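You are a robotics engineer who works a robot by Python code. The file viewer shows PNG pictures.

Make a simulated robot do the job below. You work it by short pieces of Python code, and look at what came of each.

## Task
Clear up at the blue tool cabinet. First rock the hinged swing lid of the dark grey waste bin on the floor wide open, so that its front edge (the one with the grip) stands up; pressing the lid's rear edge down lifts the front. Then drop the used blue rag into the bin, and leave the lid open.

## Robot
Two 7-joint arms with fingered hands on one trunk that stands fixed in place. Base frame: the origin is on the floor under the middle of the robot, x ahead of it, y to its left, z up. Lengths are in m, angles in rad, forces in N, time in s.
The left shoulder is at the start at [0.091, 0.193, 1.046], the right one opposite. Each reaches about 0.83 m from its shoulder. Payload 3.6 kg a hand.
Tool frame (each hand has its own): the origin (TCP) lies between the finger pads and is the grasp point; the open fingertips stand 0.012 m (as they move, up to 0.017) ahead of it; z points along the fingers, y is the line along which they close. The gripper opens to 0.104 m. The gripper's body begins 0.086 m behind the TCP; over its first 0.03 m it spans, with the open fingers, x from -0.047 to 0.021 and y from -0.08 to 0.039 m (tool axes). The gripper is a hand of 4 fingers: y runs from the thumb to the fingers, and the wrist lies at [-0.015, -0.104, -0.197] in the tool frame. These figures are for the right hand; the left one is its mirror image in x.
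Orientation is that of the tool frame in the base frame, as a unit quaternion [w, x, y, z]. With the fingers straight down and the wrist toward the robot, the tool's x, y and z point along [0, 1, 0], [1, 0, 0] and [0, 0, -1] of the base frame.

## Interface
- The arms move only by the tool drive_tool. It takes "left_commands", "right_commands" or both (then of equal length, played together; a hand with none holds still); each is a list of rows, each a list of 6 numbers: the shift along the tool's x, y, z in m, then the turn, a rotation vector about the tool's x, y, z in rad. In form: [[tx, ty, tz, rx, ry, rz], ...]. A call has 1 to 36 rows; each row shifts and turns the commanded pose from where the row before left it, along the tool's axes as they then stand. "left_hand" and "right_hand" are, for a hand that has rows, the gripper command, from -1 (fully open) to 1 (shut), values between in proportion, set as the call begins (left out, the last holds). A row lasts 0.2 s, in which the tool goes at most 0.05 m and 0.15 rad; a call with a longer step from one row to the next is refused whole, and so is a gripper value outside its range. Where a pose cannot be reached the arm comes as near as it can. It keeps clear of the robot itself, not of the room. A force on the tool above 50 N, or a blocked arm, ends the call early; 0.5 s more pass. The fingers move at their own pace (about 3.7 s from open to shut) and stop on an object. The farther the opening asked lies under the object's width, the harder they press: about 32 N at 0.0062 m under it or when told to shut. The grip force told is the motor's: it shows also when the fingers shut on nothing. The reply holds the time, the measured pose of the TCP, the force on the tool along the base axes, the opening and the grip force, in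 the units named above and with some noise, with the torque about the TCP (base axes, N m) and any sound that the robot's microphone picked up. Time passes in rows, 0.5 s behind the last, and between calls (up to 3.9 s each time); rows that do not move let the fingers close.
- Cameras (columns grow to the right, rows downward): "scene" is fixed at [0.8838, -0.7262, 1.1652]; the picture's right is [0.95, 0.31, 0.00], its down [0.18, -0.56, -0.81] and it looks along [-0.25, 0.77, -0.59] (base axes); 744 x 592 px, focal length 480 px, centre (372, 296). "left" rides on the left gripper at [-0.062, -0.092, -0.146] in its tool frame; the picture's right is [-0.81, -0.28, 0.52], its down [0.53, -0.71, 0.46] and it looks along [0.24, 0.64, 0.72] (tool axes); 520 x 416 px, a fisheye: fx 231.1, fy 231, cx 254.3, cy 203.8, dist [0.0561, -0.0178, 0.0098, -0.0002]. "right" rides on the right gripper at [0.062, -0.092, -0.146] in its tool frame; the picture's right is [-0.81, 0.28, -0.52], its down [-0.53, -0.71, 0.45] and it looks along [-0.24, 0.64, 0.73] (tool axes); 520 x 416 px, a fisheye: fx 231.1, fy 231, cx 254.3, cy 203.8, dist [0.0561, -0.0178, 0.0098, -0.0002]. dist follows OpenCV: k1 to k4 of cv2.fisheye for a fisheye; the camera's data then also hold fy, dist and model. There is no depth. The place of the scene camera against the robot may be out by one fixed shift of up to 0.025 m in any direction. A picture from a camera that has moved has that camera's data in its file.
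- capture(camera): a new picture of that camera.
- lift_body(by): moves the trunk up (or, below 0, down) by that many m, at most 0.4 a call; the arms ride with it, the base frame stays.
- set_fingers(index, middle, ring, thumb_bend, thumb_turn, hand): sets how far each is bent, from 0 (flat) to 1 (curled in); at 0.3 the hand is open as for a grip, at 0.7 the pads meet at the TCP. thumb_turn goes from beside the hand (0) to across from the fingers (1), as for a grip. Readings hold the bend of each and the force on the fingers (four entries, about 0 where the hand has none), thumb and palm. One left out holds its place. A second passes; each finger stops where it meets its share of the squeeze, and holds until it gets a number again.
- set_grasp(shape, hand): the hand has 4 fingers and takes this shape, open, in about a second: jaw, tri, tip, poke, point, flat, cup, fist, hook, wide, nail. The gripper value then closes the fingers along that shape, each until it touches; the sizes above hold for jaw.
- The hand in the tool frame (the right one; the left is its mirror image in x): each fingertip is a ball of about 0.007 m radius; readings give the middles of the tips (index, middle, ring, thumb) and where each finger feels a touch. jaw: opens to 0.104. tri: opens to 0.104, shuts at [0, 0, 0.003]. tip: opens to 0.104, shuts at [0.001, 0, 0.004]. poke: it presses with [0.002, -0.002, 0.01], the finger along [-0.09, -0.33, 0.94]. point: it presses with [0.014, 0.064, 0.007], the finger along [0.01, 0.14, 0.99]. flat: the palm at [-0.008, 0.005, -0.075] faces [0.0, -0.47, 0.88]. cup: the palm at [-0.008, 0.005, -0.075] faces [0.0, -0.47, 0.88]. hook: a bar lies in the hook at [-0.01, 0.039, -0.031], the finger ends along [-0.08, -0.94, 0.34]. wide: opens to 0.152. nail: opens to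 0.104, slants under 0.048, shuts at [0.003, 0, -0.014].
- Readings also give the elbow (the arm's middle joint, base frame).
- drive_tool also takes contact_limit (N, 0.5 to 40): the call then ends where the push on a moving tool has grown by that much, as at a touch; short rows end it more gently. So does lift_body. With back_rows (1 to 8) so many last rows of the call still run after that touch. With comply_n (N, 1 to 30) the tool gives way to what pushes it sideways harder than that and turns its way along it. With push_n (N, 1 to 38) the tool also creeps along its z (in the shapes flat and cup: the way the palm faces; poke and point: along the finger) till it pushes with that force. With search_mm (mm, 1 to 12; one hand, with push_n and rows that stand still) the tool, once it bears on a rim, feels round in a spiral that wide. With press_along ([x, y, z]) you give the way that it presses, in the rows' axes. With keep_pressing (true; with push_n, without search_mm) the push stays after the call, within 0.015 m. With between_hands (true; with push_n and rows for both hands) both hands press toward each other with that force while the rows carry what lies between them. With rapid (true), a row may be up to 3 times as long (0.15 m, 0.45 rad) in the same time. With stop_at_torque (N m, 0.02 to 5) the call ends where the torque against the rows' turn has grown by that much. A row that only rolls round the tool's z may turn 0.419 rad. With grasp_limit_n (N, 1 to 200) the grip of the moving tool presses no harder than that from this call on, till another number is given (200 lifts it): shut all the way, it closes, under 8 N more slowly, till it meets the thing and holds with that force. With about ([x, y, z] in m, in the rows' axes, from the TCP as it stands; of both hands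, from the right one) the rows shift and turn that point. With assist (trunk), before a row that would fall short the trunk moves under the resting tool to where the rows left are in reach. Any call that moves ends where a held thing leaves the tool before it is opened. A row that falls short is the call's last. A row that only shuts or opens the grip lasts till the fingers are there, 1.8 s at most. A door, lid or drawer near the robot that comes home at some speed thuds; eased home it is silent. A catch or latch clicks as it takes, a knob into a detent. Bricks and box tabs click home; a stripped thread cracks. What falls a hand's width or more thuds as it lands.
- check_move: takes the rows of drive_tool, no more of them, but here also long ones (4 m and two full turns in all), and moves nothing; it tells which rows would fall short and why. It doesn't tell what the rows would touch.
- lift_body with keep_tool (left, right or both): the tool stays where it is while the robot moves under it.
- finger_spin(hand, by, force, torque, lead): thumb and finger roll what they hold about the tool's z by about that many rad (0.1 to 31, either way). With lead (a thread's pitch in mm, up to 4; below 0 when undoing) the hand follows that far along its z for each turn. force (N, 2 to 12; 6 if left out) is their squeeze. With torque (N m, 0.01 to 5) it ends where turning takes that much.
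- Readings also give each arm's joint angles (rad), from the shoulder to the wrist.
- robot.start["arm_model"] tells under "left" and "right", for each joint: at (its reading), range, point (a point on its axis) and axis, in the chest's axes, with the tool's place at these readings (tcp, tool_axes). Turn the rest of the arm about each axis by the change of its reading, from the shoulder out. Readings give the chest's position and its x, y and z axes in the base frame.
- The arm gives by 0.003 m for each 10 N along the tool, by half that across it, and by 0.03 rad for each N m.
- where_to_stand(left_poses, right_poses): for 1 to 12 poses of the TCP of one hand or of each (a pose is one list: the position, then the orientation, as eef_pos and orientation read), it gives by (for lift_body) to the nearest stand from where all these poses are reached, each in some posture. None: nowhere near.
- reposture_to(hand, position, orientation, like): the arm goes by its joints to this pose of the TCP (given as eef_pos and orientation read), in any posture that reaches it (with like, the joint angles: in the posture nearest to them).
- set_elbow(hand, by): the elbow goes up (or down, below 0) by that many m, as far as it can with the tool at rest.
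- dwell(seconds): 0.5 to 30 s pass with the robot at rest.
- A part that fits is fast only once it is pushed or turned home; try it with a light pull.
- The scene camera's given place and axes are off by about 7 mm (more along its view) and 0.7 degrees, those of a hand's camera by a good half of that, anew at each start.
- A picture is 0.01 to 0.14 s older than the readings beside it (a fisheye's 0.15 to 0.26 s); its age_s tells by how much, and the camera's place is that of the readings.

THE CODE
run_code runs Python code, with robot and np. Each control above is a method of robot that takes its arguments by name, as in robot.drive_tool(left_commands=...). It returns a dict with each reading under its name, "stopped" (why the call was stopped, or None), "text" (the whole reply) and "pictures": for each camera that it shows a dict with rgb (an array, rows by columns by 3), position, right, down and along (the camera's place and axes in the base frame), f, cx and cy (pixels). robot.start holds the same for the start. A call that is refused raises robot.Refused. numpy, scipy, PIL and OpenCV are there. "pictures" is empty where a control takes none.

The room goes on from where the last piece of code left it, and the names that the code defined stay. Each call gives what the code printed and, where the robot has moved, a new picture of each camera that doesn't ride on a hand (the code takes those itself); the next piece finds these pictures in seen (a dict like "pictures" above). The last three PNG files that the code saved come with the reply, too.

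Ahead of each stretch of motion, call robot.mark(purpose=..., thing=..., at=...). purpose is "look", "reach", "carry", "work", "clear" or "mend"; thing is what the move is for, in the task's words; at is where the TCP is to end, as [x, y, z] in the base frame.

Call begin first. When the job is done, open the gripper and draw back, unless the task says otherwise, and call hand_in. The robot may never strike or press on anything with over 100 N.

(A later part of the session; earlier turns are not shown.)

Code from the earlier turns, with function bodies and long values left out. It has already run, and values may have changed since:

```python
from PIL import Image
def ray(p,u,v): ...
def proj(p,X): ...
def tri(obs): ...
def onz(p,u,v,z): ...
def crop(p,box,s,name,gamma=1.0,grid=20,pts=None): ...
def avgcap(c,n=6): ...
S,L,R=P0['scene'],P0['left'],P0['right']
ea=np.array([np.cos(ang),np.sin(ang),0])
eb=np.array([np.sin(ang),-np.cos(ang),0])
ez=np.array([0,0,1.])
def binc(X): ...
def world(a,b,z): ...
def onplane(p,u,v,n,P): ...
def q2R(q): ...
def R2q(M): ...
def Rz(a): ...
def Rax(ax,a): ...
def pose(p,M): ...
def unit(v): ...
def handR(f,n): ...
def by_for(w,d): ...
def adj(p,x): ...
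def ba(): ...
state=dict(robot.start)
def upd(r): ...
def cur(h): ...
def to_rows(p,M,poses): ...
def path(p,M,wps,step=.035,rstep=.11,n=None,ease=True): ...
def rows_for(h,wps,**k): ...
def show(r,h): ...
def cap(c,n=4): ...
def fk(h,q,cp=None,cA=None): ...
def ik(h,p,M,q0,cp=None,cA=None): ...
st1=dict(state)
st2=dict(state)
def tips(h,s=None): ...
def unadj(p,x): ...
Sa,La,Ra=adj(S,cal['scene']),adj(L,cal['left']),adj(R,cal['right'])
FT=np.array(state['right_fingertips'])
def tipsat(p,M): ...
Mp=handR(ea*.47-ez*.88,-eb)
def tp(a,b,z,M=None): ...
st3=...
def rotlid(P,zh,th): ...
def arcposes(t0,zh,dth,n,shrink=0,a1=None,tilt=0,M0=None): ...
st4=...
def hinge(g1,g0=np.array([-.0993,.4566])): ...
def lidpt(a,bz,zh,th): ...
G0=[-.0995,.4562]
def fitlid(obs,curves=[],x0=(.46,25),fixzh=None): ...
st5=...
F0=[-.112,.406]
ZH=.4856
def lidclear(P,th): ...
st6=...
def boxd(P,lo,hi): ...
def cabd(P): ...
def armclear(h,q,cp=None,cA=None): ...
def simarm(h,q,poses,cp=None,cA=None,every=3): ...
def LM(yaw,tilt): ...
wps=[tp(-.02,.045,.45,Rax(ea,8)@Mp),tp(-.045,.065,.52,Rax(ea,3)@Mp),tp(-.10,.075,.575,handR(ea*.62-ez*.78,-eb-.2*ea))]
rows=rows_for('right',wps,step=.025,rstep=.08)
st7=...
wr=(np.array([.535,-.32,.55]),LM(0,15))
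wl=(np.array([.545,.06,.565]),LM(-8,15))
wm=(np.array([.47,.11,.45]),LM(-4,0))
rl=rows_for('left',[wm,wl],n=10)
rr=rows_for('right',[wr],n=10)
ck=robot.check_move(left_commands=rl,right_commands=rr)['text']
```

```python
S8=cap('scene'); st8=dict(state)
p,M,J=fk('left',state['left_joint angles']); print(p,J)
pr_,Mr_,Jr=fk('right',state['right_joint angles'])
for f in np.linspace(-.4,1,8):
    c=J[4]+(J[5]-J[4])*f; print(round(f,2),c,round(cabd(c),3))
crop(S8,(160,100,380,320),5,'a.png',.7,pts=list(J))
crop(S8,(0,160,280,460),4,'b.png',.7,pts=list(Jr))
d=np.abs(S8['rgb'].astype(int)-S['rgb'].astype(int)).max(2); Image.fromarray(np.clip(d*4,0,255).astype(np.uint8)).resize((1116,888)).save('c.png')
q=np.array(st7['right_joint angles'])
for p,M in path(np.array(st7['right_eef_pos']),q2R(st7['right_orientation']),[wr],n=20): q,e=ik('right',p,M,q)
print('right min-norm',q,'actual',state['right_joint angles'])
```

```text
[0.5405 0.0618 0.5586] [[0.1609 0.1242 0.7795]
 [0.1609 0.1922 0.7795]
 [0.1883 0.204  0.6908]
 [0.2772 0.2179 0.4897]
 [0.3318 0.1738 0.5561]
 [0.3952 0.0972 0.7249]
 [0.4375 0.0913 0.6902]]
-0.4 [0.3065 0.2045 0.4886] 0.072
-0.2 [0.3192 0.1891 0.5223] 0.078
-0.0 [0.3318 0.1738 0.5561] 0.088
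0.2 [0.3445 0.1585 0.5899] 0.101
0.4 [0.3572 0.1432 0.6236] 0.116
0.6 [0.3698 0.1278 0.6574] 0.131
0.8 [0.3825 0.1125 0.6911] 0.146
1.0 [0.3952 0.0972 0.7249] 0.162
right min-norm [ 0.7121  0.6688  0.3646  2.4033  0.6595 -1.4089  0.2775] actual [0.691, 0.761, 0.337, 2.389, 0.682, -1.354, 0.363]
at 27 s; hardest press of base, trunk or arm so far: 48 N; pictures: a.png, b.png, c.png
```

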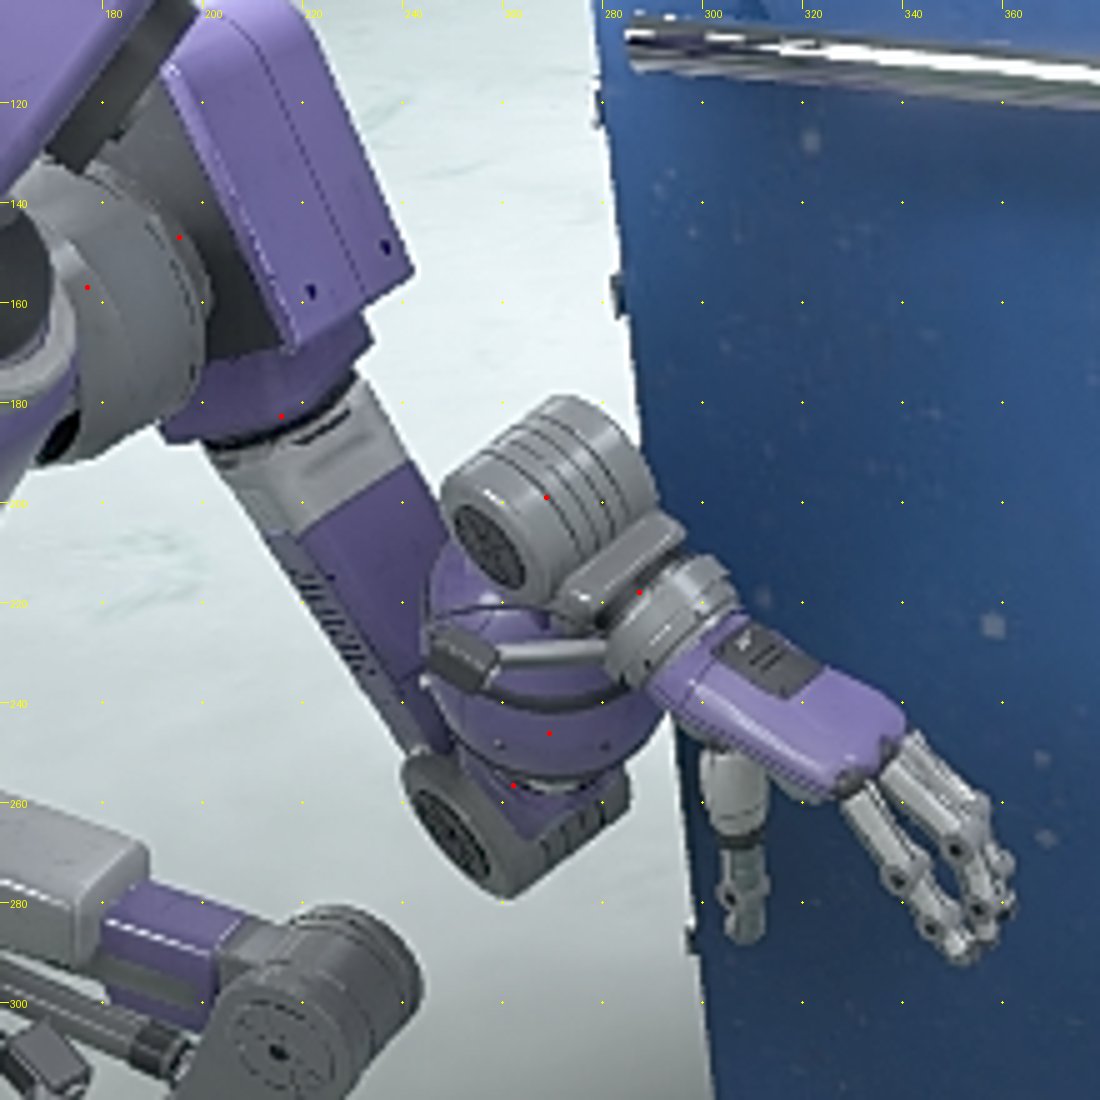

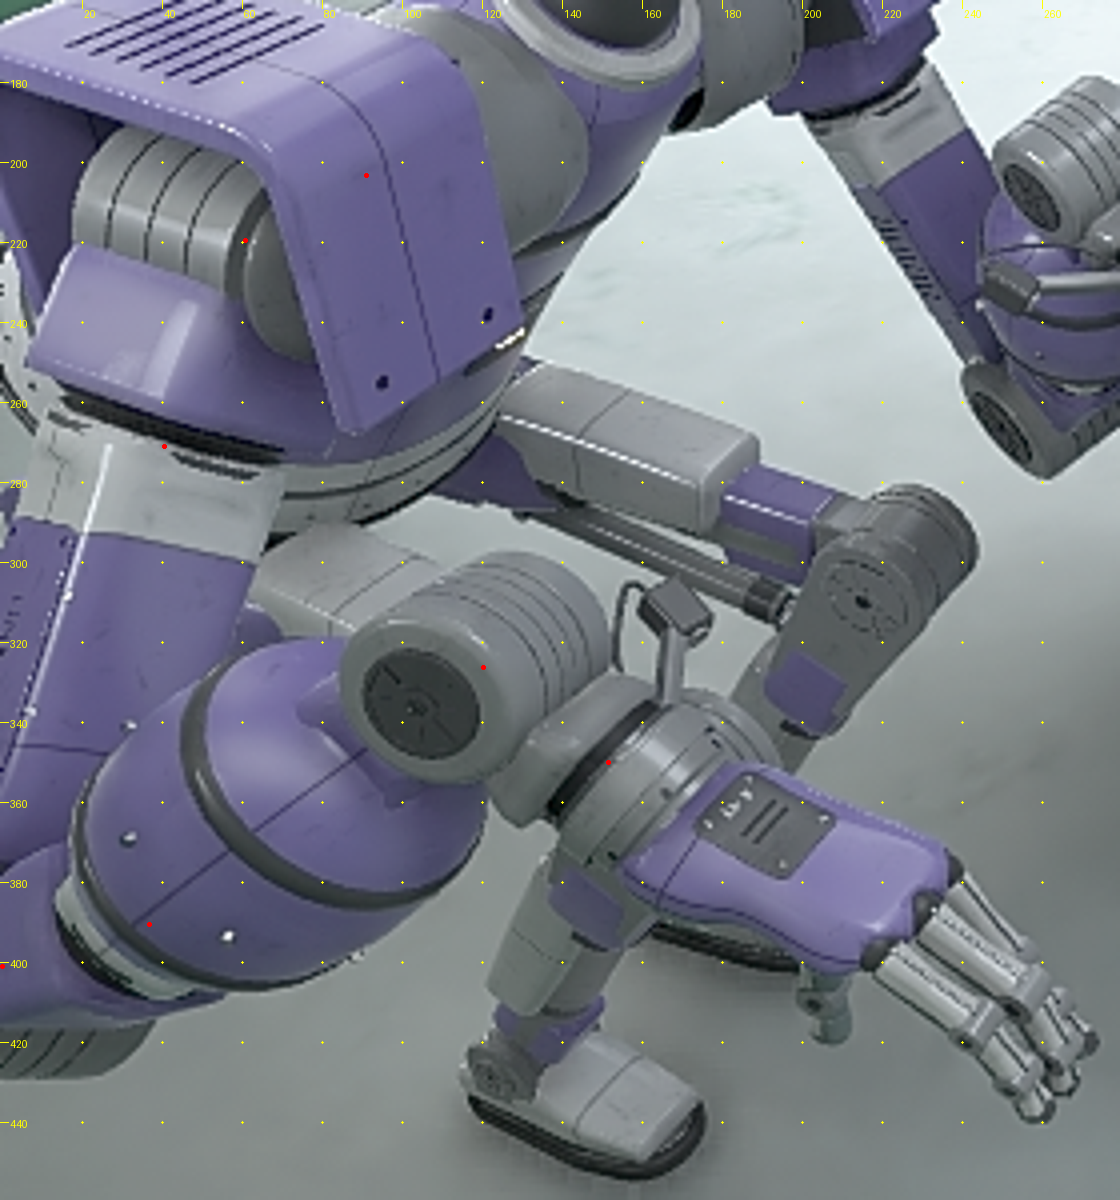

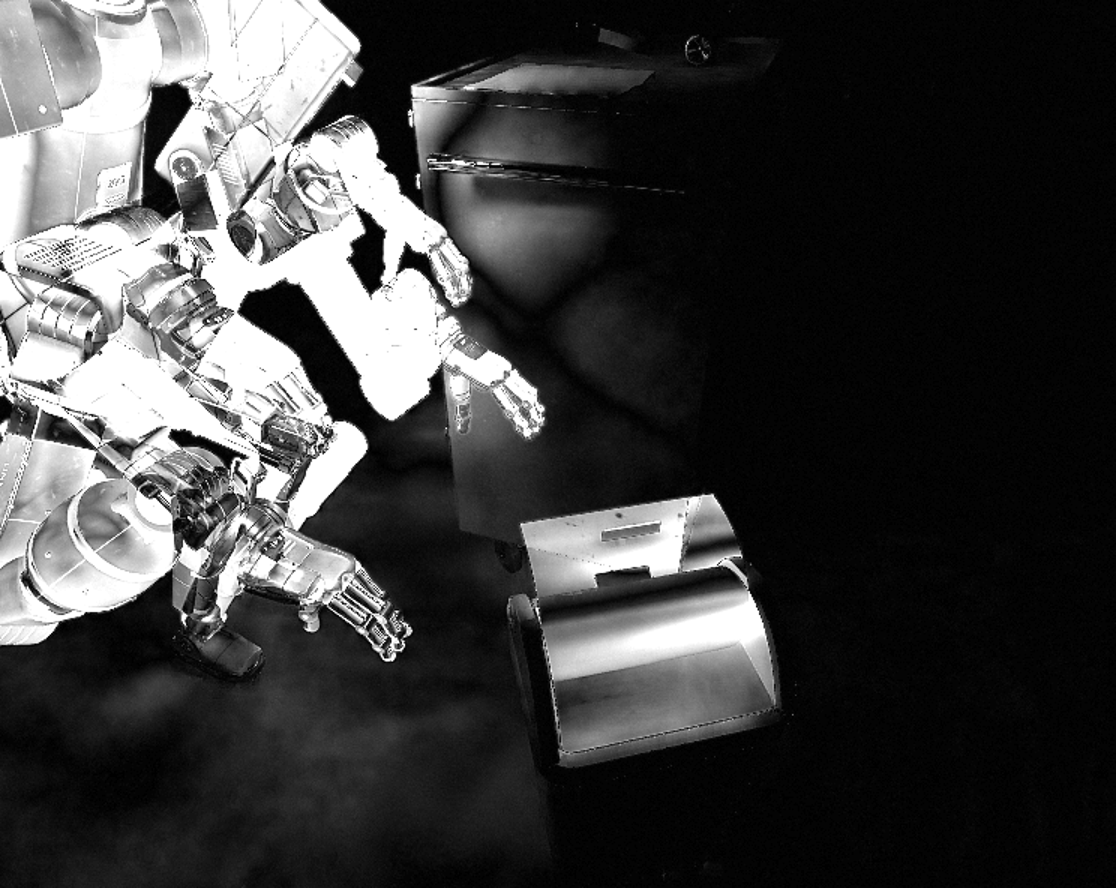

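```python
def armclear(h,q,cp=None,cA=None):
    p,M,J=fk(h,q,cp,cA); sh,el,wr=J[1],J[3],J[5]
    sg=-1 if h=='left' else 1
    sph={'up':[(sh+(el-sh)*f,.07) for f in (.3,.6,.8)],'el':[(el,.087)],'fo':[(J[4]+(wr-J[4])*f,rr) for f,rr in ((-.4,.072),(-.2,.078),(0,.085),(.2,.085),(.4,.085),(.7,.075))],'wr':[(wr,.07)],
         'ha':[(p+M@[sg*-.015,y,z],rr) for y,z,rr in ((-.055,-.135,.04),(0,-.09,.038),(.045,-.04,.03),(.06,0,.02),(-.06,0,.012))]}
    return {k:round(float(min(cabd(c)-rr for c,rr in v)),3) for k,v in sph.items()}
# null-space drift seen so far
def minnorm(h,sa,sb,n=20):
    q=np.array(sa[h+'_joint angles']); cp=np.array(sa['chest position']); cA=np.array(sa['chest axes']).T
    pa,Ma,_=fk(h,q,cp,cA); pb_,Mb,_=fk(h,sb[h+'_joint angles'],cp,cA)
    for p,M in path(pa,Ma,[(pb_,Mb)],n=n): q,e=ik(h,p,M,q,cp,cA)
    return np.round(np.array(sb[h+'_joint angles'])-q,3)
for nm,a,b in [('0-1',robot.start,st1),('1-2',st1,st2),('2-3',st2,st3),('3-4',st3,st4),('4-5',st4,st5),('6-7',st6,st7),('7-8',st7,st8)]: print(nm,minnorm('right',a,b))
print('left',minnorm('left',st7,st8))
wb=(np.array([.48,.08,.475]),LM(-8,3))
simarm('left',np.array(state['left_joint angles']),path(*cur('left'),[wb],n=5),every=1)
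print(robot.check_move(left_commands=rows_for('left',[wb],n=5))['text'])
for z in (.74,.62,.55,.5):
  for yaw,tilt in [(-40,25),(-55,25),(-40,40),(-55,40),(-55,55)]:
    w=(world(-.04,.052,z),LM(yaw,tilt))
    q,e=ik('left',*w,np.array([2,-.35,-1.,.7,.5,-.8,0.]))
    t=robot.check_move(left_commands=rows_for('left',[w]))['text'].split('\n')[0]
    print(z,yaw,tilt,np.round(q,2),round(e,3),np.round(fk('left',q)[2][3],2),min(armclear('left',q).values()),t[:230])
```

```text
0-1 [-0.     0.002 -0.003 -0.     0.004  0.001  0.002]
1-2 [-0.005  0.023 -0.026  0.     0.031  0.018  0.019]
2-3 [ 0.001  0.001 -0.008 -0.003  0.008  0.002  0.   ]
3-4 [ 0.002  0.013 -0.078 -0.     0.074  0.008  0.012]
4-5 [-0.    -0.001  0.004  0.    -0.004 -0.001 -0.001]
6-7 [ 0.    -0.011  0.013  0.    -0.015 -0.009 -0.008]
7-8 [-0.042  0.088 -0.018  0.     0.016  0.062  0.079]
left [ 0.081  0.173 -0.092  0.     0.104 -0.025  0.208]
0 [0.534 0.064 0.55 ] [ 1.1   0.14 -0.48  2.46 -0.06 -1.82  0.36] 0.0 [0.27 0.22 0.49] {'up': 0.039, 'el': 0.001, 'fo': 0.001, 'wr': 0.089, 'ha': 0.128}
1 [0.52  0.068 0.531] [ 1.05  0.16 -0.48  2.47 -0.06 -1.82  0.37] 0.0 [0.25 0.23 0.48] {'up': 0.047, 'el': 0.011, 'fo': 0.003, 'wr': 0.086, 'ha': 0.125}
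2 [0.501 0.074 0.503] [ 0.96  0.19 -0.48  2.48 -0.06 -1.8   0.38] 0.0 [0.23 0.24 0.48] {'up': 0.062, 'el': 0.029, 'fo': 0.009, 'wr': 0.082, 'ha': 0.12}
3 [0.487 0.078 0.484] [ 0.91  0.21 -0.48  2.48 -0.05 -1.78  0.39] 0.0 [0.21 0.24 0.47] {'up': 0.073, 'el': 0.044, 'fo': 0.015, 'wr': 0.08, 'ha': 0.117}
4 [0.48  0.08  0.475] [ 0.88  0.22 -0.48  2.48 -0.05 -1.77  0.39] 0.0 [0.2  0.25 0.47] {'up': 0.079, 'el': 0.051, 'fo': 0.017, 'wr': 0.078, 'ha': 0.116}
every row is in reach
left fingertips at the last pose, as now bent (base frame): [[0.537, 0.066, 0.474], [0.54, 0.082, 0.473], [0.543, 0.099, 0.477], [0.422, 0.088, 0.468]]
0.74 -40 25 [ 2.39 -0.34 -0.69  0.46  0.8  -0.83 -0.07] 0.0 [0.45 0.07 0.8 ] 0.05 every row is in reach
0.74 -55 25 [ 2.47 -0.37 -0.46  0.2   1.07 -0.85 -0.64] 0.011 [0.44 0.07 0.83] 0.043 left hand would fall short: row 14, 15 (row 14: the arm is stretched; short by 0.004 m and 0.0 rad; no clear posture reaches the last pose from here; it does with the tool turned by [-0.105, -0.489, 0.157] rad about the base axes;
0.74 -40 40 [ 2.13 -0.19 -0.73  0.92  0.6  -0.68  0.12] 0.0 [0.46 0.11 0.72] 0.045 every row is in reach
0.74 -55 40 [ 2.2  -0.25 -0.51  0.64  1.13 -0.73 -0.61] 0.0 [0.46 0.1  0.74] 0.052 every row is in reach
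0.74 -55 55 [ 2.   -0.23 -0.42  0.81  1.29 -0.57 -0.87] 0.0 [0.45 0.11 0.69] 0.049 every row is in reach
0.62 -40 25 [ 2.13 -0.29 -0.78  0.6   0.72 -0.69 -0.03] 0.0 [0.45 0.08 0.72] 0.063 every row is in reach
0.62 -55 25 [ 2.26 -0.37 -0.46  0.21  1.1  -0.72 -0.81] 0.007 [0.45 0.07 0.76] 0.065 left hand would fall short: row 14 (row 14: the arm is stretched; short by 0.009 m and 0.017 rad; no clear posture reaches the last pose from here; with assist the robot looks for a place from which the rows are in reach)
0.62 -40 40 [ 1.92 -0.18 -0.79  0.89  0.54 -0.47  0.09] 0.0 [0.44 0.12 0.66] 0.045 every row is in reach
0.62 -55 40 [ 1.99 -0.27 -0.47  0.59  1.22 -0.61 -0.9 ] 0.0 [0.44 0.1  0.69] 0.056 every row is in reach
0.62 -55 55 [ 1.84 -0.33 -0.15  0.62  1.44 -0.6  -1.45] 0.0 [0.42 0.09 0.65] 0.065 every row is in reach
0.55 -40 25 [ 2.05 -0.32 -0.8   0.46  0.77 -0.53 -0.15] 0.0 [0.44 0.07 0.7 ] 0.07 every row is in reach
0.55 -55 25 [ 2.13 -0.37 -0.45  0.2   1.13 -0.63 -0.94] 0.012 [0.44 0.07 0.73] 0.073 left hand would fall short: row 12, 13 (row 12: the arm is stretched; short by 0.003 m and 0.0 rad; no clear posture reaches the last pose from here; with assist the robot looks for a place from which the rows are in reach)
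0.55 -40 40 [ 1.87 -0.19 -0.87  0.74  0.62 -0.28  0.02] 0.0 [0.43 0.11 0.64] 0.05 every row is in reach
0.55 -55 40 [ 2.   -0.35 -0.21  0.28  1.36 -0.57 -1.4 ] 0.002 [0.44 0.08 0.69] 0.067 every row is in reach
0.55 -55 55 [ 2.03 -0.25 -1.42  0.21  0.26  0.57  0.92] 0.005 [0.44 0.09 0.68] 0.063 left hand would fall short: row 13 (row 13: the arm is stretched; short by 0.006 m and 0.017 rad; no clear posture reaches the last pose from here; with assist the robot looks for a place from which the rows are in reach)
0.5 -40 25 [ 2.04 -0.4  -0.7   0.22  0.91 -0.37 -0.44] 0.004 [0.43 0.05 0.7 ] 0.083 left hand would fall short: row 14 (row 14: the arm is stretched; short by 0.006 m and 0.0 rad; no clear posture reaches the last pose from here; with assist the robot looks for a place from which the rows are in reach)
0.5 -55 25 [ 2.05 -0.37 -0.43  0.2   1.16 -0.57 -1.04] 0.021 [0.44 0.07 0.7 ] 0.073 left hand would fall short: row 13, 14 (row 13: the arm is stretched; short by 0.012 m and 0.017 rad; no clear posture reaches the last pose from here; with assist the robot looks for a place from which the rows are in reach)
0.5 -40 40 [ 1.93 -0.21 -1.21  0.52  0.8  -0.04  0.15] 0.0 [0.43 0.1  0.65] 0.055 every row is in reach
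0.5 -55 40 [ 1.95 -0.36 -0.11  0.21  1.43 -0.54 -1.62] 0.013 [0.43 0.08 0.68] 0.068 left hand would fall short: row 13, 14 (row 13: the arm is stretched; short by 0.004 m and 0.017 rad; no clear posture reaches the last pose from here; with assist the robot looks for a place from which the rows are in reach)
0.5 -55 55 [ 1.94 -0.26 -1.37  0.2   0.27  0.59  0.81] 0.02 [0.43 0.09 0.65] 0.065 left hand would fall short: row 13, 14 (row 13: the arm is stretched; short by 0.008 m and 0.017 rad; no clear posture reaches the last pose from here; with assist the robot looks for a place from which the rows are in reach)
at 27 s; hardest press of base, trunk or arm so far: 48 N; pictures: scene
```

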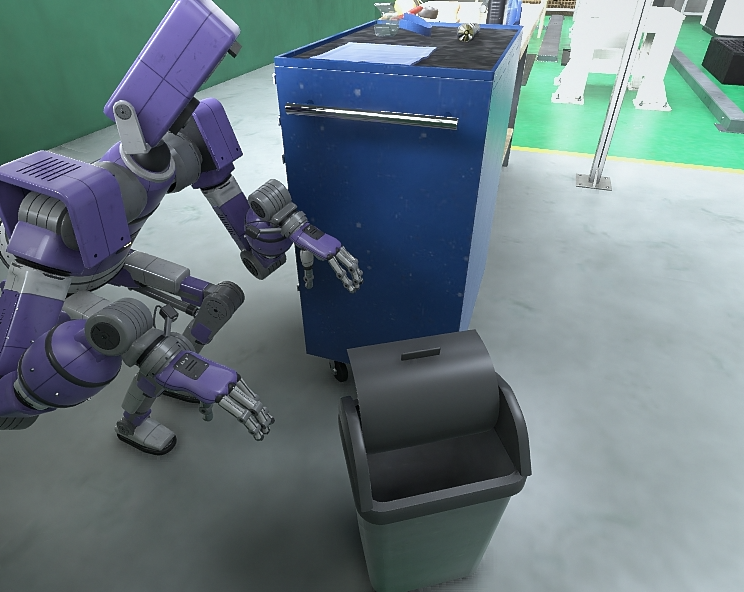

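```python
for wb in [(np.array([.46,-.04,.49]),LM(-18,3)),(np.array([.47,-.02,.47]),LM(-10,0)),(np.array([.45,-.03,.46]),LM(-18,3))]:
    simarm('left',np.array(state['left_joint angles']),path(*cur('left'),[wb],n=6),every=1)
    print(robot.check_move(left_commands=rows_for('left',[wb],n=6))['text'])
```

```text
0 [0.534 0.054 0.553] [ 1.12  0.12 -0.51  2.45 -0.08 -1.83  0.36] 0.0 [0.27 0.21 0.49] {'up': 0.039, 'el': 0.002, 'fo': 0.005, 'wr': 0.098, 'ha': 0.137}
1 [0.52  0.036 0.541] [ 1.1   0.1  -0.57  2.45 -0.11 -1.84  0.37] 0.0 [0.27 0.21 0.49] {'up': 0.047, 'el': 0.012, 'fo': 0.018, 'wr': 0.112, 'ha': 0.154}
2 [0.5   0.011 0.524] [ 1.07  0.07 -0.65  2.43 -0.14 -1.85  0.39] 0.0 [0.26 0.2  0.48] {'up': 0.058, 'el': 0.027, 'fo': 0.035, 'wr': 0.134, 'ha': 0.177}
3 [ 0.481 -0.014  0.508] [ 1.04  0.05 -0.74  2.4  -0.17 -1.85  0.4 ] 0.0 [0.25 0.19 0.48] {'up': 0.07, 'el': 0.041, 'fo': 0.052, 'wr': 0.156, 'ha': 0.2}
4 [ 0.467 -0.031  0.496] [ 1.02  0.03 -0.79  2.37 -0.19 -1.85  0.41] 0.0 [0.24 0.18 0.48] {'up': 0.078, 'el': 0.051, 'fo': 0.064, 'wr': 0.171, 'ha': 0.217}
5 [ 0.46 -0.04  0.49] [ 1.01  0.01 -0.82  2.36 -0.2  -1.85  0.42] 0.0 [0.24 0.18 0.48] {'up': 0.082, 'el': 0.056, 'fo': 0.069, 'wr': 0.179, 'ha': 0.226}
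every row is in reach
left fingertips at the last pose, as now bent (base frame): [[0.514, -0.064, 0.488], [0.52, -0.048, 0.487], [0.526, -0.032, 0.491], [0.404, -0.022, 0.483]]
0 [0.535 0.055 0.551] [ 1.12  0.12 -0.51  2.45 -0.08 -1.83  0.37] 0.0 [0.27 0.21 0.49] {'up': 0.039, 'el': 0.003, 'fo': 0.005, 'wr': 0.098, 'ha': 0.137}
1 [0.523 0.041 0.536] [ 1.09  0.1  -0.56  2.43 -0.12 -1.84  0.39] 0.0 [0.27 0.21 0.48] {'up': 0.048, 'el': 0.013, 'fo': 0.018, 'wr': 0.112, 'ha': 0.151}
2 [0.505 0.021 0.514] [ 1.06  0.07 -0.64  2.4  -0.17 -1.86  0.42] 0.0 [0.25 0.2  0.48] {'up': 0.06, 'el': 0.029, 'fo': 0.035, 'wr': 0.133, 'ha': 0.172}
3 [0.488 0.001 0.493] [ 1.02  0.05 -0.7   2.36 -0.21 -1.86  0.45] 0.0 [0.24 0.19 0.48] {'up': 0.072, 'el': 0.044, 'fo': 0.053, 'wr': 0.154, 'ha': 0.193}
4 [ 0.476 -0.013  0.478] [ 1.    0.03 -0.75  2.33 -0.24 -1.86  0.47] 0.0 [0.23 0.18 0.48] {'up': 0.081, 'el': 0.055, 'fo': 0.065, 'wr': 0.169, 'ha': 0.207}
5 [ 0.47 -0.02  0.47] [ 0.99  0.02 -0.77  2.31 -0.25 -1.86  0.48] 0.0 [0.23 0.18 0.47] {'up': 0.085, 'el': 0.06, 'fo': 0.071, 'wr': 0.176, 'ha': 0.215}
every row is in reach
left fingertips at the last pose, as now bent (base frame): [[0.526, -0.037, 0.465], [0.53, -0.02, 0.464], [0.534, -0.003, 0.468], [0.412, -0.01, 0.466]]
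0 [0.533 0.055 0.551] [ 1.11  0.12 -0.51  2.45 -0.08 -1.82  0.36] 0.0 [0.27 0.22 0.49] {'up': 0.04, 'el': 0.003, 'fo': 0.005, 'wr': 0.097, 'ha': 0.137}
1 [0.518 0.039 0.534] [ 1.07  0.12 -0.57  2.45 -0.11 -1.81  0.38] 0.0 [0.26 0.21 0.48] {'up': 0.05, 'el': 0.015, 'fo': 0.018, 'wr': 0.11, 'ha': 0.151}
2 [0.495 0.016 0.51 ] [ 1.01  0.11 -0.65  2.44 -0.15 -1.79  0.39] 0.0 [0.24 0.21 0.48] {'up': 0.064, 'el': 0.032, 'fo': 0.036, 'wr': 0.129, 'ha': 0.172}
3 [ 0.473 -0.006  0.485] [ 0.96  0.1  -0.74  2.41 -0.18 -1.77  0.41] 0.0 [0.22 0.2  0.47] {'up': 0.077, 'el': 0.048, 'fo': 0.053, 'wr': 0.148, 'ha': 0.193}
4 [ 0.458 -0.022  0.468] [ 0.93  0.09 -0.79  2.38 -0.21 -1.75  0.43] 0.0 [0.21 0.2  0.47] {'up': 0.086, 'el': 0.059, 'fo': 0.065, 'wr': 0.162, 'ha': 0.208}
5 [ 0.45 -0.03  0.46] [ 0.92  0.09 -0.82  2.36 -0.22 -1.74  0.43] 0.0 [0.21 0.2  0.47] {'up': 0.09, 'el': 0.065, 'fo': 0.072, 'wr': 0.169, 'ha': 0.216}
every row is in reach
left fingertips at the last pose, as now bent (base frame): [[0.504, -0.054, 0.458], [0.51, -0.038, 0.457], [0.516, -0.022, 0.461], [0.394, -0.012, 0.453]]
at 27 s; hardest press of base, trunk or arm so far: 48 N; pictures: scene
```

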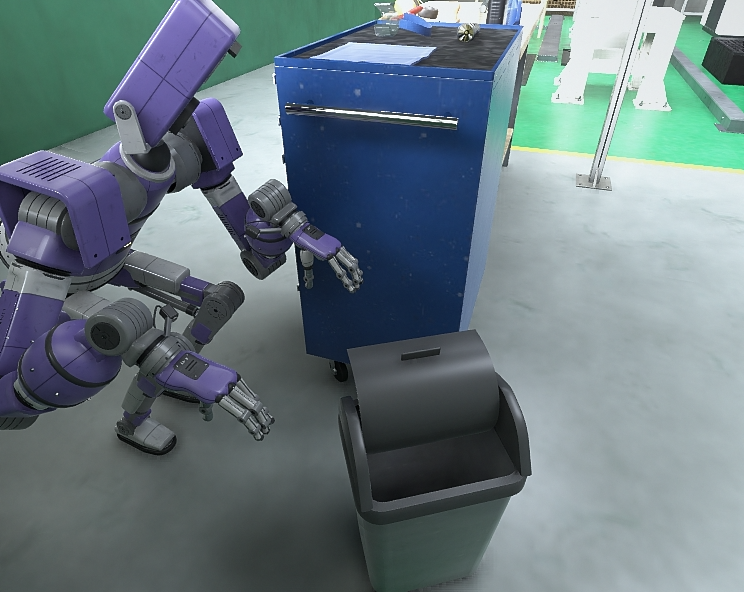

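```python
wb=(np.array([.46,-.02,.46]),LM(-12,2))
robot.mark(purpose='mend',thing="left forearm off the blue tool cabinet",at=wb[0].tolist())
r=upd(robot.drive_tool(left_commands=rows_for('left',[wb],n=6,ease=False))); show(r,'left')
print(armclear('left',state['left_joint angles']),minnorm('left',st8,state)); st9=dict(state)
```

```text
t 28.8 stopped None
  left_eef_pos [0.4625, -0.0201, 0.457]
  left_orientation [0.014, 0.777, 0.629, 0.012]
  left_force [-0.1, 0.2, -0.3]
  left_torque [0.01, -0.03, 0.01]
  left_finger_gap 0.1038
  left_gripper_force 0.0
  left_shape jaw
  left_bend [0.3, 0.3, 0.3, 0.3, 0.97]
  left_finger forces [0.0, 0.0, 0.1, 0.0, 0.0, 0.1]
  left_fingertips [[-0.0065, 0.0576, 0.0035], [0.0112, 0.0582, 0.0035], [0.0272, 0.0598, -0.0001], [-0.0005, -0.0592, 0.0026]]
  left_joint angles [1.049, 0.173, -0.894, 2.327, -0.169, -1.801, 0.656]
  left_elbow [0.2485, 0.2213, 0.4789]
  left joints allow a turn about the tool's z of [4.538, -0.349]
  trunk travel left (down, up) [-0.009, 0.527]
  chest position [0.1475, -0.0004, 0.7941]
  chest axes [[0.6735, 0.0, -0.7392], [0.0, 1.0, 0.0], [0.7392, 0.0, 0.6735]]
  hardest press of base, trunk or arm so far 48 N
  stops so far 1
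{'up': 0.053, 'el': 0.019, 'fo': 0.031, 'wr': 0.172, 'ha': 0.213} [ 0.123  0.109 -0.101 -0.     0.097 -0.038  0.175]
at 29 s; hardest press of base, trunk or arm so far: 48 N; pictures: scene
```

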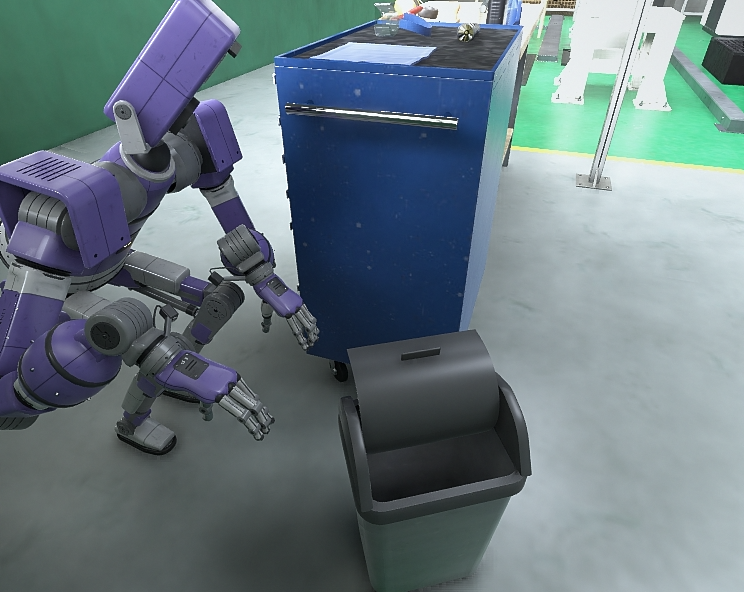

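```python
robot.mark(purpose='reach',thing="used blue rag",at=[.46,-.02,.96])
r=upd(robot.lift_body(by=.25)); show(r,'left'); c=armclear('left',state['left_joint angles']); print(c); st10=dict(state)
if r['stopped'] is None and min(c.values())>.025:
    r=upd(robot.lift_body(by=.25)); print(r['text']); print(armclear('left',state['left_joint angles'])); st11=dict(state)
    L11=cap('left'); R11=cap('right'); S11=cap('scene')
    crop(L11,(0,0,520,416),2.2,'a.png',.8,grid=20); crop(R11,(0,0,520,416),2.2,'b.png',.8,grid=20)
```

```text
t 32.4 stopped None
  left_eef_pos [0.4603, -0.0202, 0.7075]
  left_orientation [0.013, 0.777, 0.629, 0.011]
  left_force [0.3, 0.3, -0.1]
  left_torque [-0.01, -0.02, 0.02]
  left_finger_gap 0.1038
  left_gripper_force 0.0
  left_shape jaw
  left_bend [0.3, 0.3, 0.3, 0.3, 0.97]
  left_finger forces [0.0, 0.1, 0.0, 0.0, 0.0, 0.0]
  left_fingertips [[-0.0065, 0.0576, 0.0035], [0.0112, 0.0582, 0.0035], [0.0272, 0.0598, -0.0001], [-0.0005, -0.0592, 0.0026]]
  left_joint angles [0.789, -0.075, -0.599, 2.14, -0.225, -1.669, 0.305]
  left_elbow [0.1675, 0.154, 0.732]
  trunk travel left (down, up) [-0.259, 0.277]
  chest position [0.078, -0.0007, 1.0438]
  chest axes [[0.806, 0.0, -0.5919], [0.0, 1.0, 0.0], [0.5919, 0.0, 0.806]]
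  hardest press of base, trunk or arm so far 48 N
  stops so far 1
{'up': 0.149, 'el': 0.125, 'fo': 0.086, 'wr': 0.112, 'ha': 0.15}
t: 36.1
left_eef_pos: [0.4588, -0.0195, 0.9558]
left_orientation: [0.012, 0.778, 0.629, 0.01]
left_force: [1.1, -0.4, 0.7]
left_torque: [-0.01, 0.0, -0.01]
left_finger_gap: 0.1038
left_gripper_force: 0.0
left_shape: jaw
left_bend: [0.3, 0.3, 0.3, 0.3, 0.97]
left_finger forces: [0.0, 0.0, 0.1, 0.0, 0.1, 0.0]
left_fingertips: [[-0.0065, 0.0576, 0.0035], [0.0112, 0.0582, 0.0035], [0.0272, 0.0598, -0.0001], [-0.0005, -0.0592, 0.0026]]
left_joint angles: [0.508, -0.166, -0.454, 1.901, -0.188, -1.557, 0.201]
left_elbow: [0.1358, 0.128, 1.0033]
right_eef_pos: [0.5392, -0.3185, 1.049]
right_orientation: [0.086, 0.703, 0.7, 0.092]
right_force: [0.3, 0.5, 0.6]
right_torque: [0.03, 0.02, -0.01]
right_finger_gap: 0.0986
right_gripper_force: 0.2
right_shape: jaw
right_bend: [0.3, 0.3, 0.3, 0.29, 0.98]
right_finger forces: [0.0, 0.1, 0.1, 0.0, 0.1, 0.1]
right_fingertips: [[0.0054, 0.0585, 0.0026], [-0.0106, 0.059, 0.0043], [-0.0279, 0.0599, 0.0004], [0.0007, -0.0594, 0.002]]
right_joint angles: [0.63, 0.817, -0.171, 1.902, 0.63, -1.204, 0.387]
right_elbow: [0.1345, -0.4185, 1.0987]
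trunk travel left (down, up): [-0.509, 0.027]
chest position: [0.0072, 0.0006, 1.2918]
chest axes: [[0.9728, 0.0, -0.2315], [0.0, 1.0, 0.0001], [0.2315, -0.0001, 0.9728]]
hardest press of base, trunk or arm so far: 48 N
stops so far: 1
{'up': 0.211, 'el': 0.17, 'fo': 0.143, 'wr': 0.23, 'ha': 0.184}
at 36 s; hardest press of base, trunk or arm so far: 48 N; pictures: scene, a.png, b.png
```

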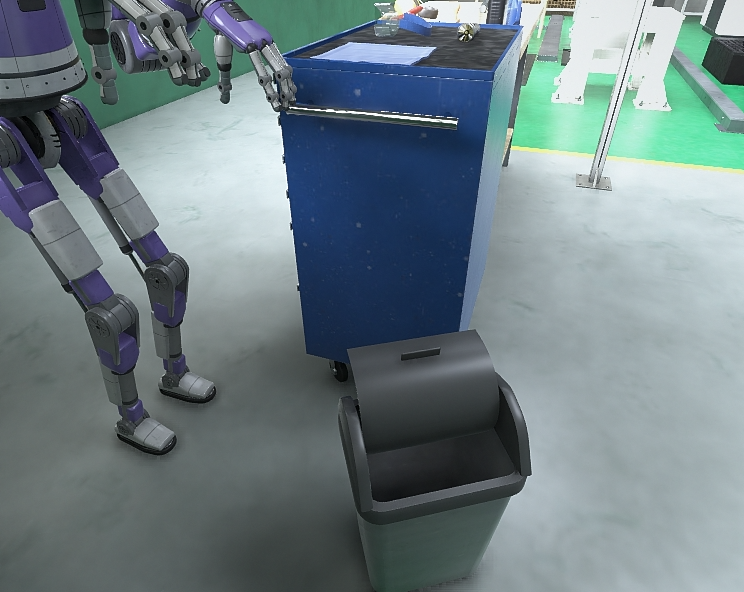

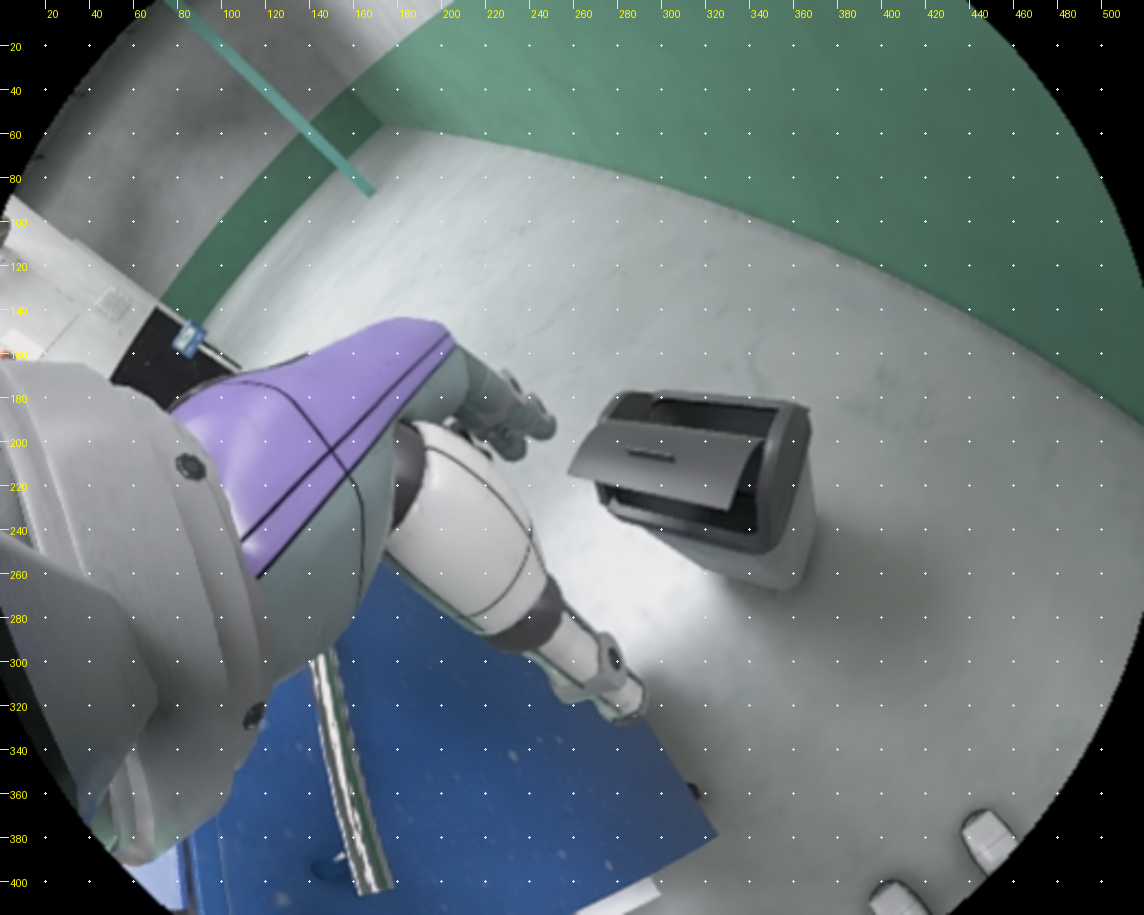

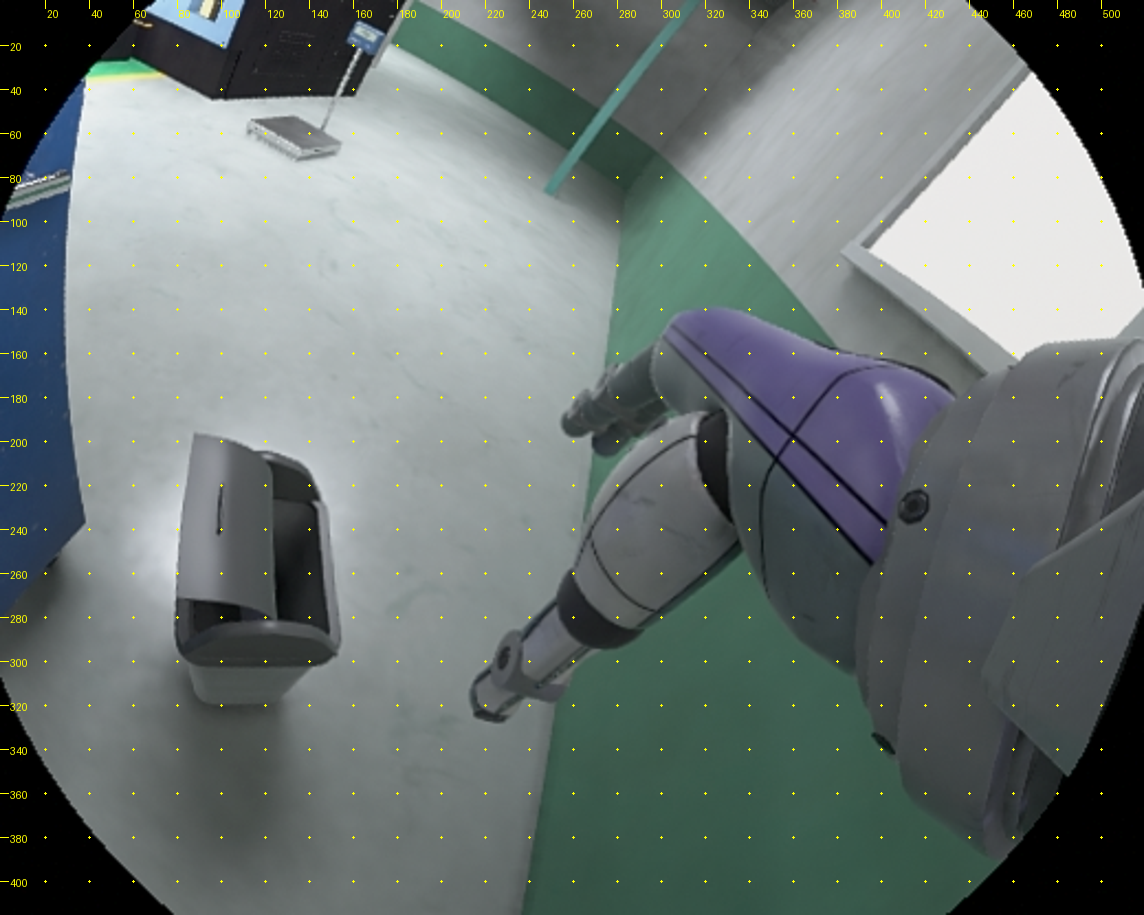

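```python
for yaw in (0,15,30):
    wps=[(np.array([.475,.17,1.05]),LM(-5+yaw/3,8)),(np.array([.50,.45,1.04]),LM(yaw,0)),(np.array([.51,.47,.965]),LM(yaw,0))]
    simarm('left',np.array(state['left_joint angles']),path(*cur('left'),wps),every=3)
    print(robot.check_move(left_commands=rows_for('left',wps))['text'])
```

```text
0 [ 0.46  -0.01   0.963] [ 0.51 -0.15 -0.44  1.94 -0.18 -1.58  0.19] 0.0 [0.13 0.13 1.  ] {'up': 0.21, 'el': 0.167, 'fo': 0.139, 'wr': 0.226, 'ha': 0.176}
3 [0.466 0.069 1.018] [ 0.56 -0.06 -0.28  2.12 -0.07 -1.73  0.11] 0.0 [0.15 0.17 1.  ] {'up': 0.188, 'el': 0.136, 'fo': 0.104, 'wr': 0.212, 'ha': 0.14}
6 [0.474 0.161 1.05 ] [ 0.6   0.05 -0.05  2.2   0.09 -1.78  0.02] 0.0 [0.16 0.21 1.01] {'up': 0.171, 'el': 0.112, 'fo': 0.075, 'wr': 0.199, 'ha': 0.092}
9 [0.482 0.27  1.049] [ 0.64  0.2   0.21  2.09  0.31 -1.79 -0.11] 0.0 [0.17 0.26 1.02] {'up': 0.164, 'el': 0.099, 'fo': 0.064, 'wr': 0.194, 'ha': 0.06}
12 [0.491 0.385 1.046] [ 0.71  0.38  0.39  1.83  0.45 -1.75 -0.27] 0.0 [0.18 0.32 1.04] {'up': 0.167, 'el': 0.101, 'fo': 0.071, 'wr': 0.196, 'ha': 0.057}
15 [0.501 0.453 1.037] [ 0.78  0.49  0.43  1.58  0.48 -1.68 -0.38] 0.0 [0.19 0.35 1.07] {'up': 0.172, 'el': 0.104, 'fo': 0.077, 'wr': 0.193, 'ha': 0.045}
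18 [0.51  0.47  0.965] [ 0.71  0.46  0.45  1.41  0.49 -1.48 -0.48] 0.0 [0.18 0.34 1.06] {'up': 0.175, 'el': 0.109, 'fo': 0.052, 'wr': 0.12, 'ha': -0.02}
every row is in reach
left fingertips at the last pose, as now bent (base frame): [[0.569, 0.463, 0.965], [0.57, 0.48, 0.964], [0.571, 0.497, 0.968], [0.452, 0.469, 0.966]]
0 [ 0.46  -0.01   0.963] [ 0.51 -0.15 -0.44  1.94 -0.18 -1.58  0.19] 0.0 [0.13 0.13 1.  ] {'up': 0.21, 'el': 0.168, 'fo': 0.14, 'wr': 0.226, 'ha': 0.176}
3 [0.466 0.069 1.018] [ 0.56 -0.08 -0.29  2.12 -0.11 -1.73  0.13] 0.0 [0.15 0.16 1.  ] {'up': 0.189, 'el': 0.139, 'fo': 0.108, 'wr': 0.215, 'ha': 0.142}
6 [0.474 0.161 1.05 ] [ 0.6   0.03 -0.08  2.21  0.   -1.79  0.07] 0.0 [0.16 0.2  1.01] {'up': 0.173, 'el': 0.115, 'fo': 0.079, 'wr': 0.202, 'ha': 0.096}
9 [0.482 0.27  1.049] [ 0.63  0.17  0.18  2.11  0.16 -1.79 -0.01] 0.0 [0.17 0.25 1.02] {'up': 0.163, 'el': 0.099, 'fo': 0.063, 'wr': 0.194, 'ha': 0.059}
12 [0.491 0.385 1.046] [ 0.7   0.32  0.37  1.89  0.28 -1.75 -0.12] 0.0 [0.18 0.3  1.04] {'up': 0.164, 'el': 0.097, 'fo': 0.067, 'wr': 0.196, 'ha': 0.057}
15 [0.501 0.453 1.037] [ 0.77  0.42  0.42  1.66  0.28 -1.68 -0.16] 0.0 [0.19 0.33 1.06] {'up': 0.166, 'el': 0.097, 'fo': 0.07, 'wr': 0.193, 'ha': 0.045}
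18 [0.51  0.47  0.965] [ 0.69  0.39  0.45  1.5   0.28 -1.46 -0.22] 0.0 [0.18 0.32 1.05] {'up': 0.171, 'el': 0.105, 'fo': 0.047, 'wr': 0.12, 'ha': -0.02}
every row is in reach
left fingertips at the last pose, as now bent (base frame): [[0.568, 0.479, 0.965], [0.565, 0.495, 0.964], [0.561, 0.512, 0.968], [0.454, 0.454, 0.966]]
0 [ 0.46  -0.01   0.963] [ 0.51 -0.16 -0.44  1.93 -0.19 -1.58  0.2 ] 0.0 [0.13 0.13 1.  ] {'up': 0.21, 'el': 0.168, 'fo': 0.14, 'wr': 0.227, 'ha': 0.176}
3 [0.466 0.069 1.018] [ 0.56 -0.09 -0.3   2.12 -0.16 -1.74  0.16] 0.0 [0.15 0.16 1.  ] {'up': 0.191, 'el': 0.142, 'fo': 0.112, 'wr': 0.218, 'ha': 0.144}
6 [0.474 0.161 1.05 ] [ 0.59  0.01 -0.1   2.21 -0.09 -1.8   0.13] 0.0 [0.16 0.19 1.01] {'up': 0.175, 'el': 0.117, 'fo': 0.083, 'wr': 0.206, 'ha': 0.097}
9 [0.482 0.27  1.049] [ 0.64  0.13  0.15  2.13  0.02 -1.8   0.08] 0.0 [0.17 0.24 1.01] {'up': 0.163, 'el': 0.099, 'fo': 0.062, 'wr': 0.194, 'ha': 0.059}
12 [0.491 0.385 1.046] [ 0.71  0.27  0.34  1.92  0.09 -1.76  0.03] 0.0 [0.19 0.29 1.03] {'up': 0.159, 'el': 0.091, 'fo': 0.062, 'wr': 0.196, 'ha': 0.056}
15 [0.501 0.453 1.037] [ 0.78  0.36  0.4   1.7   0.06 -1.7   0.05] 0.0 [0.2  0.31 1.06] {'up': 0.159, 'el': 0.088, 'fo': 0.063, 'wr': 0.193, 'ha': 0.045}
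18 [0.51  0.47  0.965] [ 0.7   0.33  0.43  1.55  0.07 -1.46  0.04] 0.0 [0.18 0.31 1.04] {'up': 0.165, 'el': 0.099, 'fo': 0.041, 'wr': 0.12, 'ha': -0.02}
every row is in reach
left fingertips at the last pose, as now bent (base frame): [[0.564, 0.493, 0.966], [0.556, 0.508, 0.965], [0.548, 0.524, 0.969], [0.459, 0.44, 0.966]]
at 36 s; hardest press of base, trunk or arm so far: 48 N; pictures: scene
```

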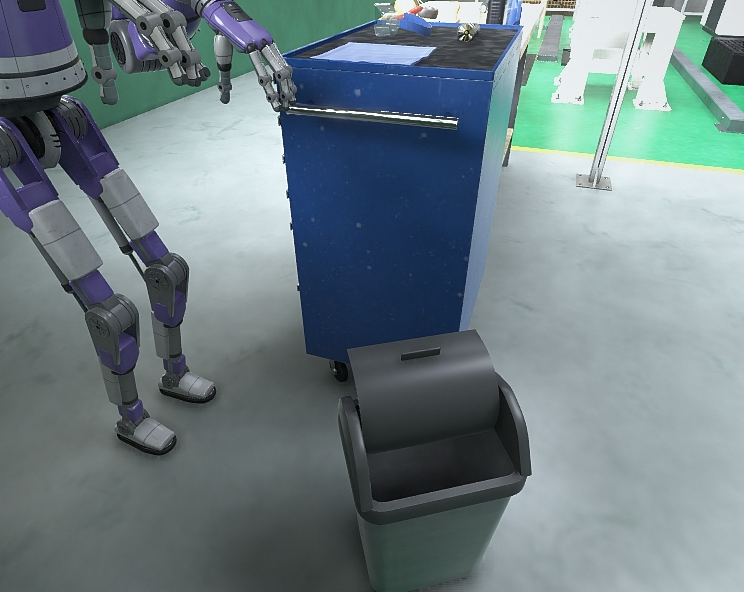

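```python
wps=[(np.array([.475,.17,1.05]),LM(-3,6)),(np.array([.505,.46,1.035]),LM(5,0))]
robot.mark(purpose='reach',thing="used blue rag",at=wps[-1][0].tolist())
r=upd(robot.drive_tool(left_commands=rows_for('left',wps,step=.04),left_hand=-.55)); show(r,'left')
print(armclear('left',state['left_joint angles']),minnorm('left',st11,state)); st12=dict(state)
L12=cap('left'); S12=cap('scene')
rag=[onz(Sa,u,v,.955) for u,v in [(309,57.5),(348,41.5),(436,46.5),(408,65)]]
crop(L12,(0,0,520,416),2.2,'a.png',.9,grid=20,pts=rag+[np.mean(rag,0)]); crop(S12,(200,0,540,160),4,'b.png',.9,pts=tips('left'))
```

```text
t 39.5 stopped None
  left_eef_pos [0.5044, 0.4602, 1.0375]
  left_orientation [0.0, 0.676, 0.737, 0.001]
  left_force [1.0, -0.1, 0.2]
  left_torque [0.01, 0.01, -0.02]
  left_finger_gap 0.0799
  left_gripper_force 0.0
  left_shape jaw
  left_bend [0.39, 0.39, 0.39, 0.39, 0.99]
  left_finger forces [0.0, 0.0, 0.0, 0.0, 0.0, 0.0]
  left_fingertips [[-0.0055, 0.0461, 0.0038], [0.011, 0.0473, 0.0038], [0.0272, 0.048, 0.0003], [0.0004, -0.0485, 0.0027]]
  left_joint angles [0.682, 0.764, 0.166, 1.576, 0.728, -1.489, -0.044]
  left_elbow [0.147, 0.4121, 1.1014]
  left joints allow a turn about the tool's z of [1.396, -2.443]
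  trunk travel left (down, up) [-0.509, 0.027]
  chest position [0.0074, 0.0007, 1.2919]
  chest axes [[0.9729, 0.0, -0.2314], [0.0, 1.0, 0.0], [0.2314, 0.0, 0.9729]]
  hardest press of base, trunk or arm so far 48 N
  stops so far 1
{'up': 0.213, 'el': 0.155, 'fo': 0.113, 'wr': 0.193, 'ha': 0.045} [-0.092  0.257 -0.233 -0.     0.268  0.162  0.238]
at 39 s; hardest press of base, trunk or arm so far: 48 N; pictures: scene, a.png, b.png
```

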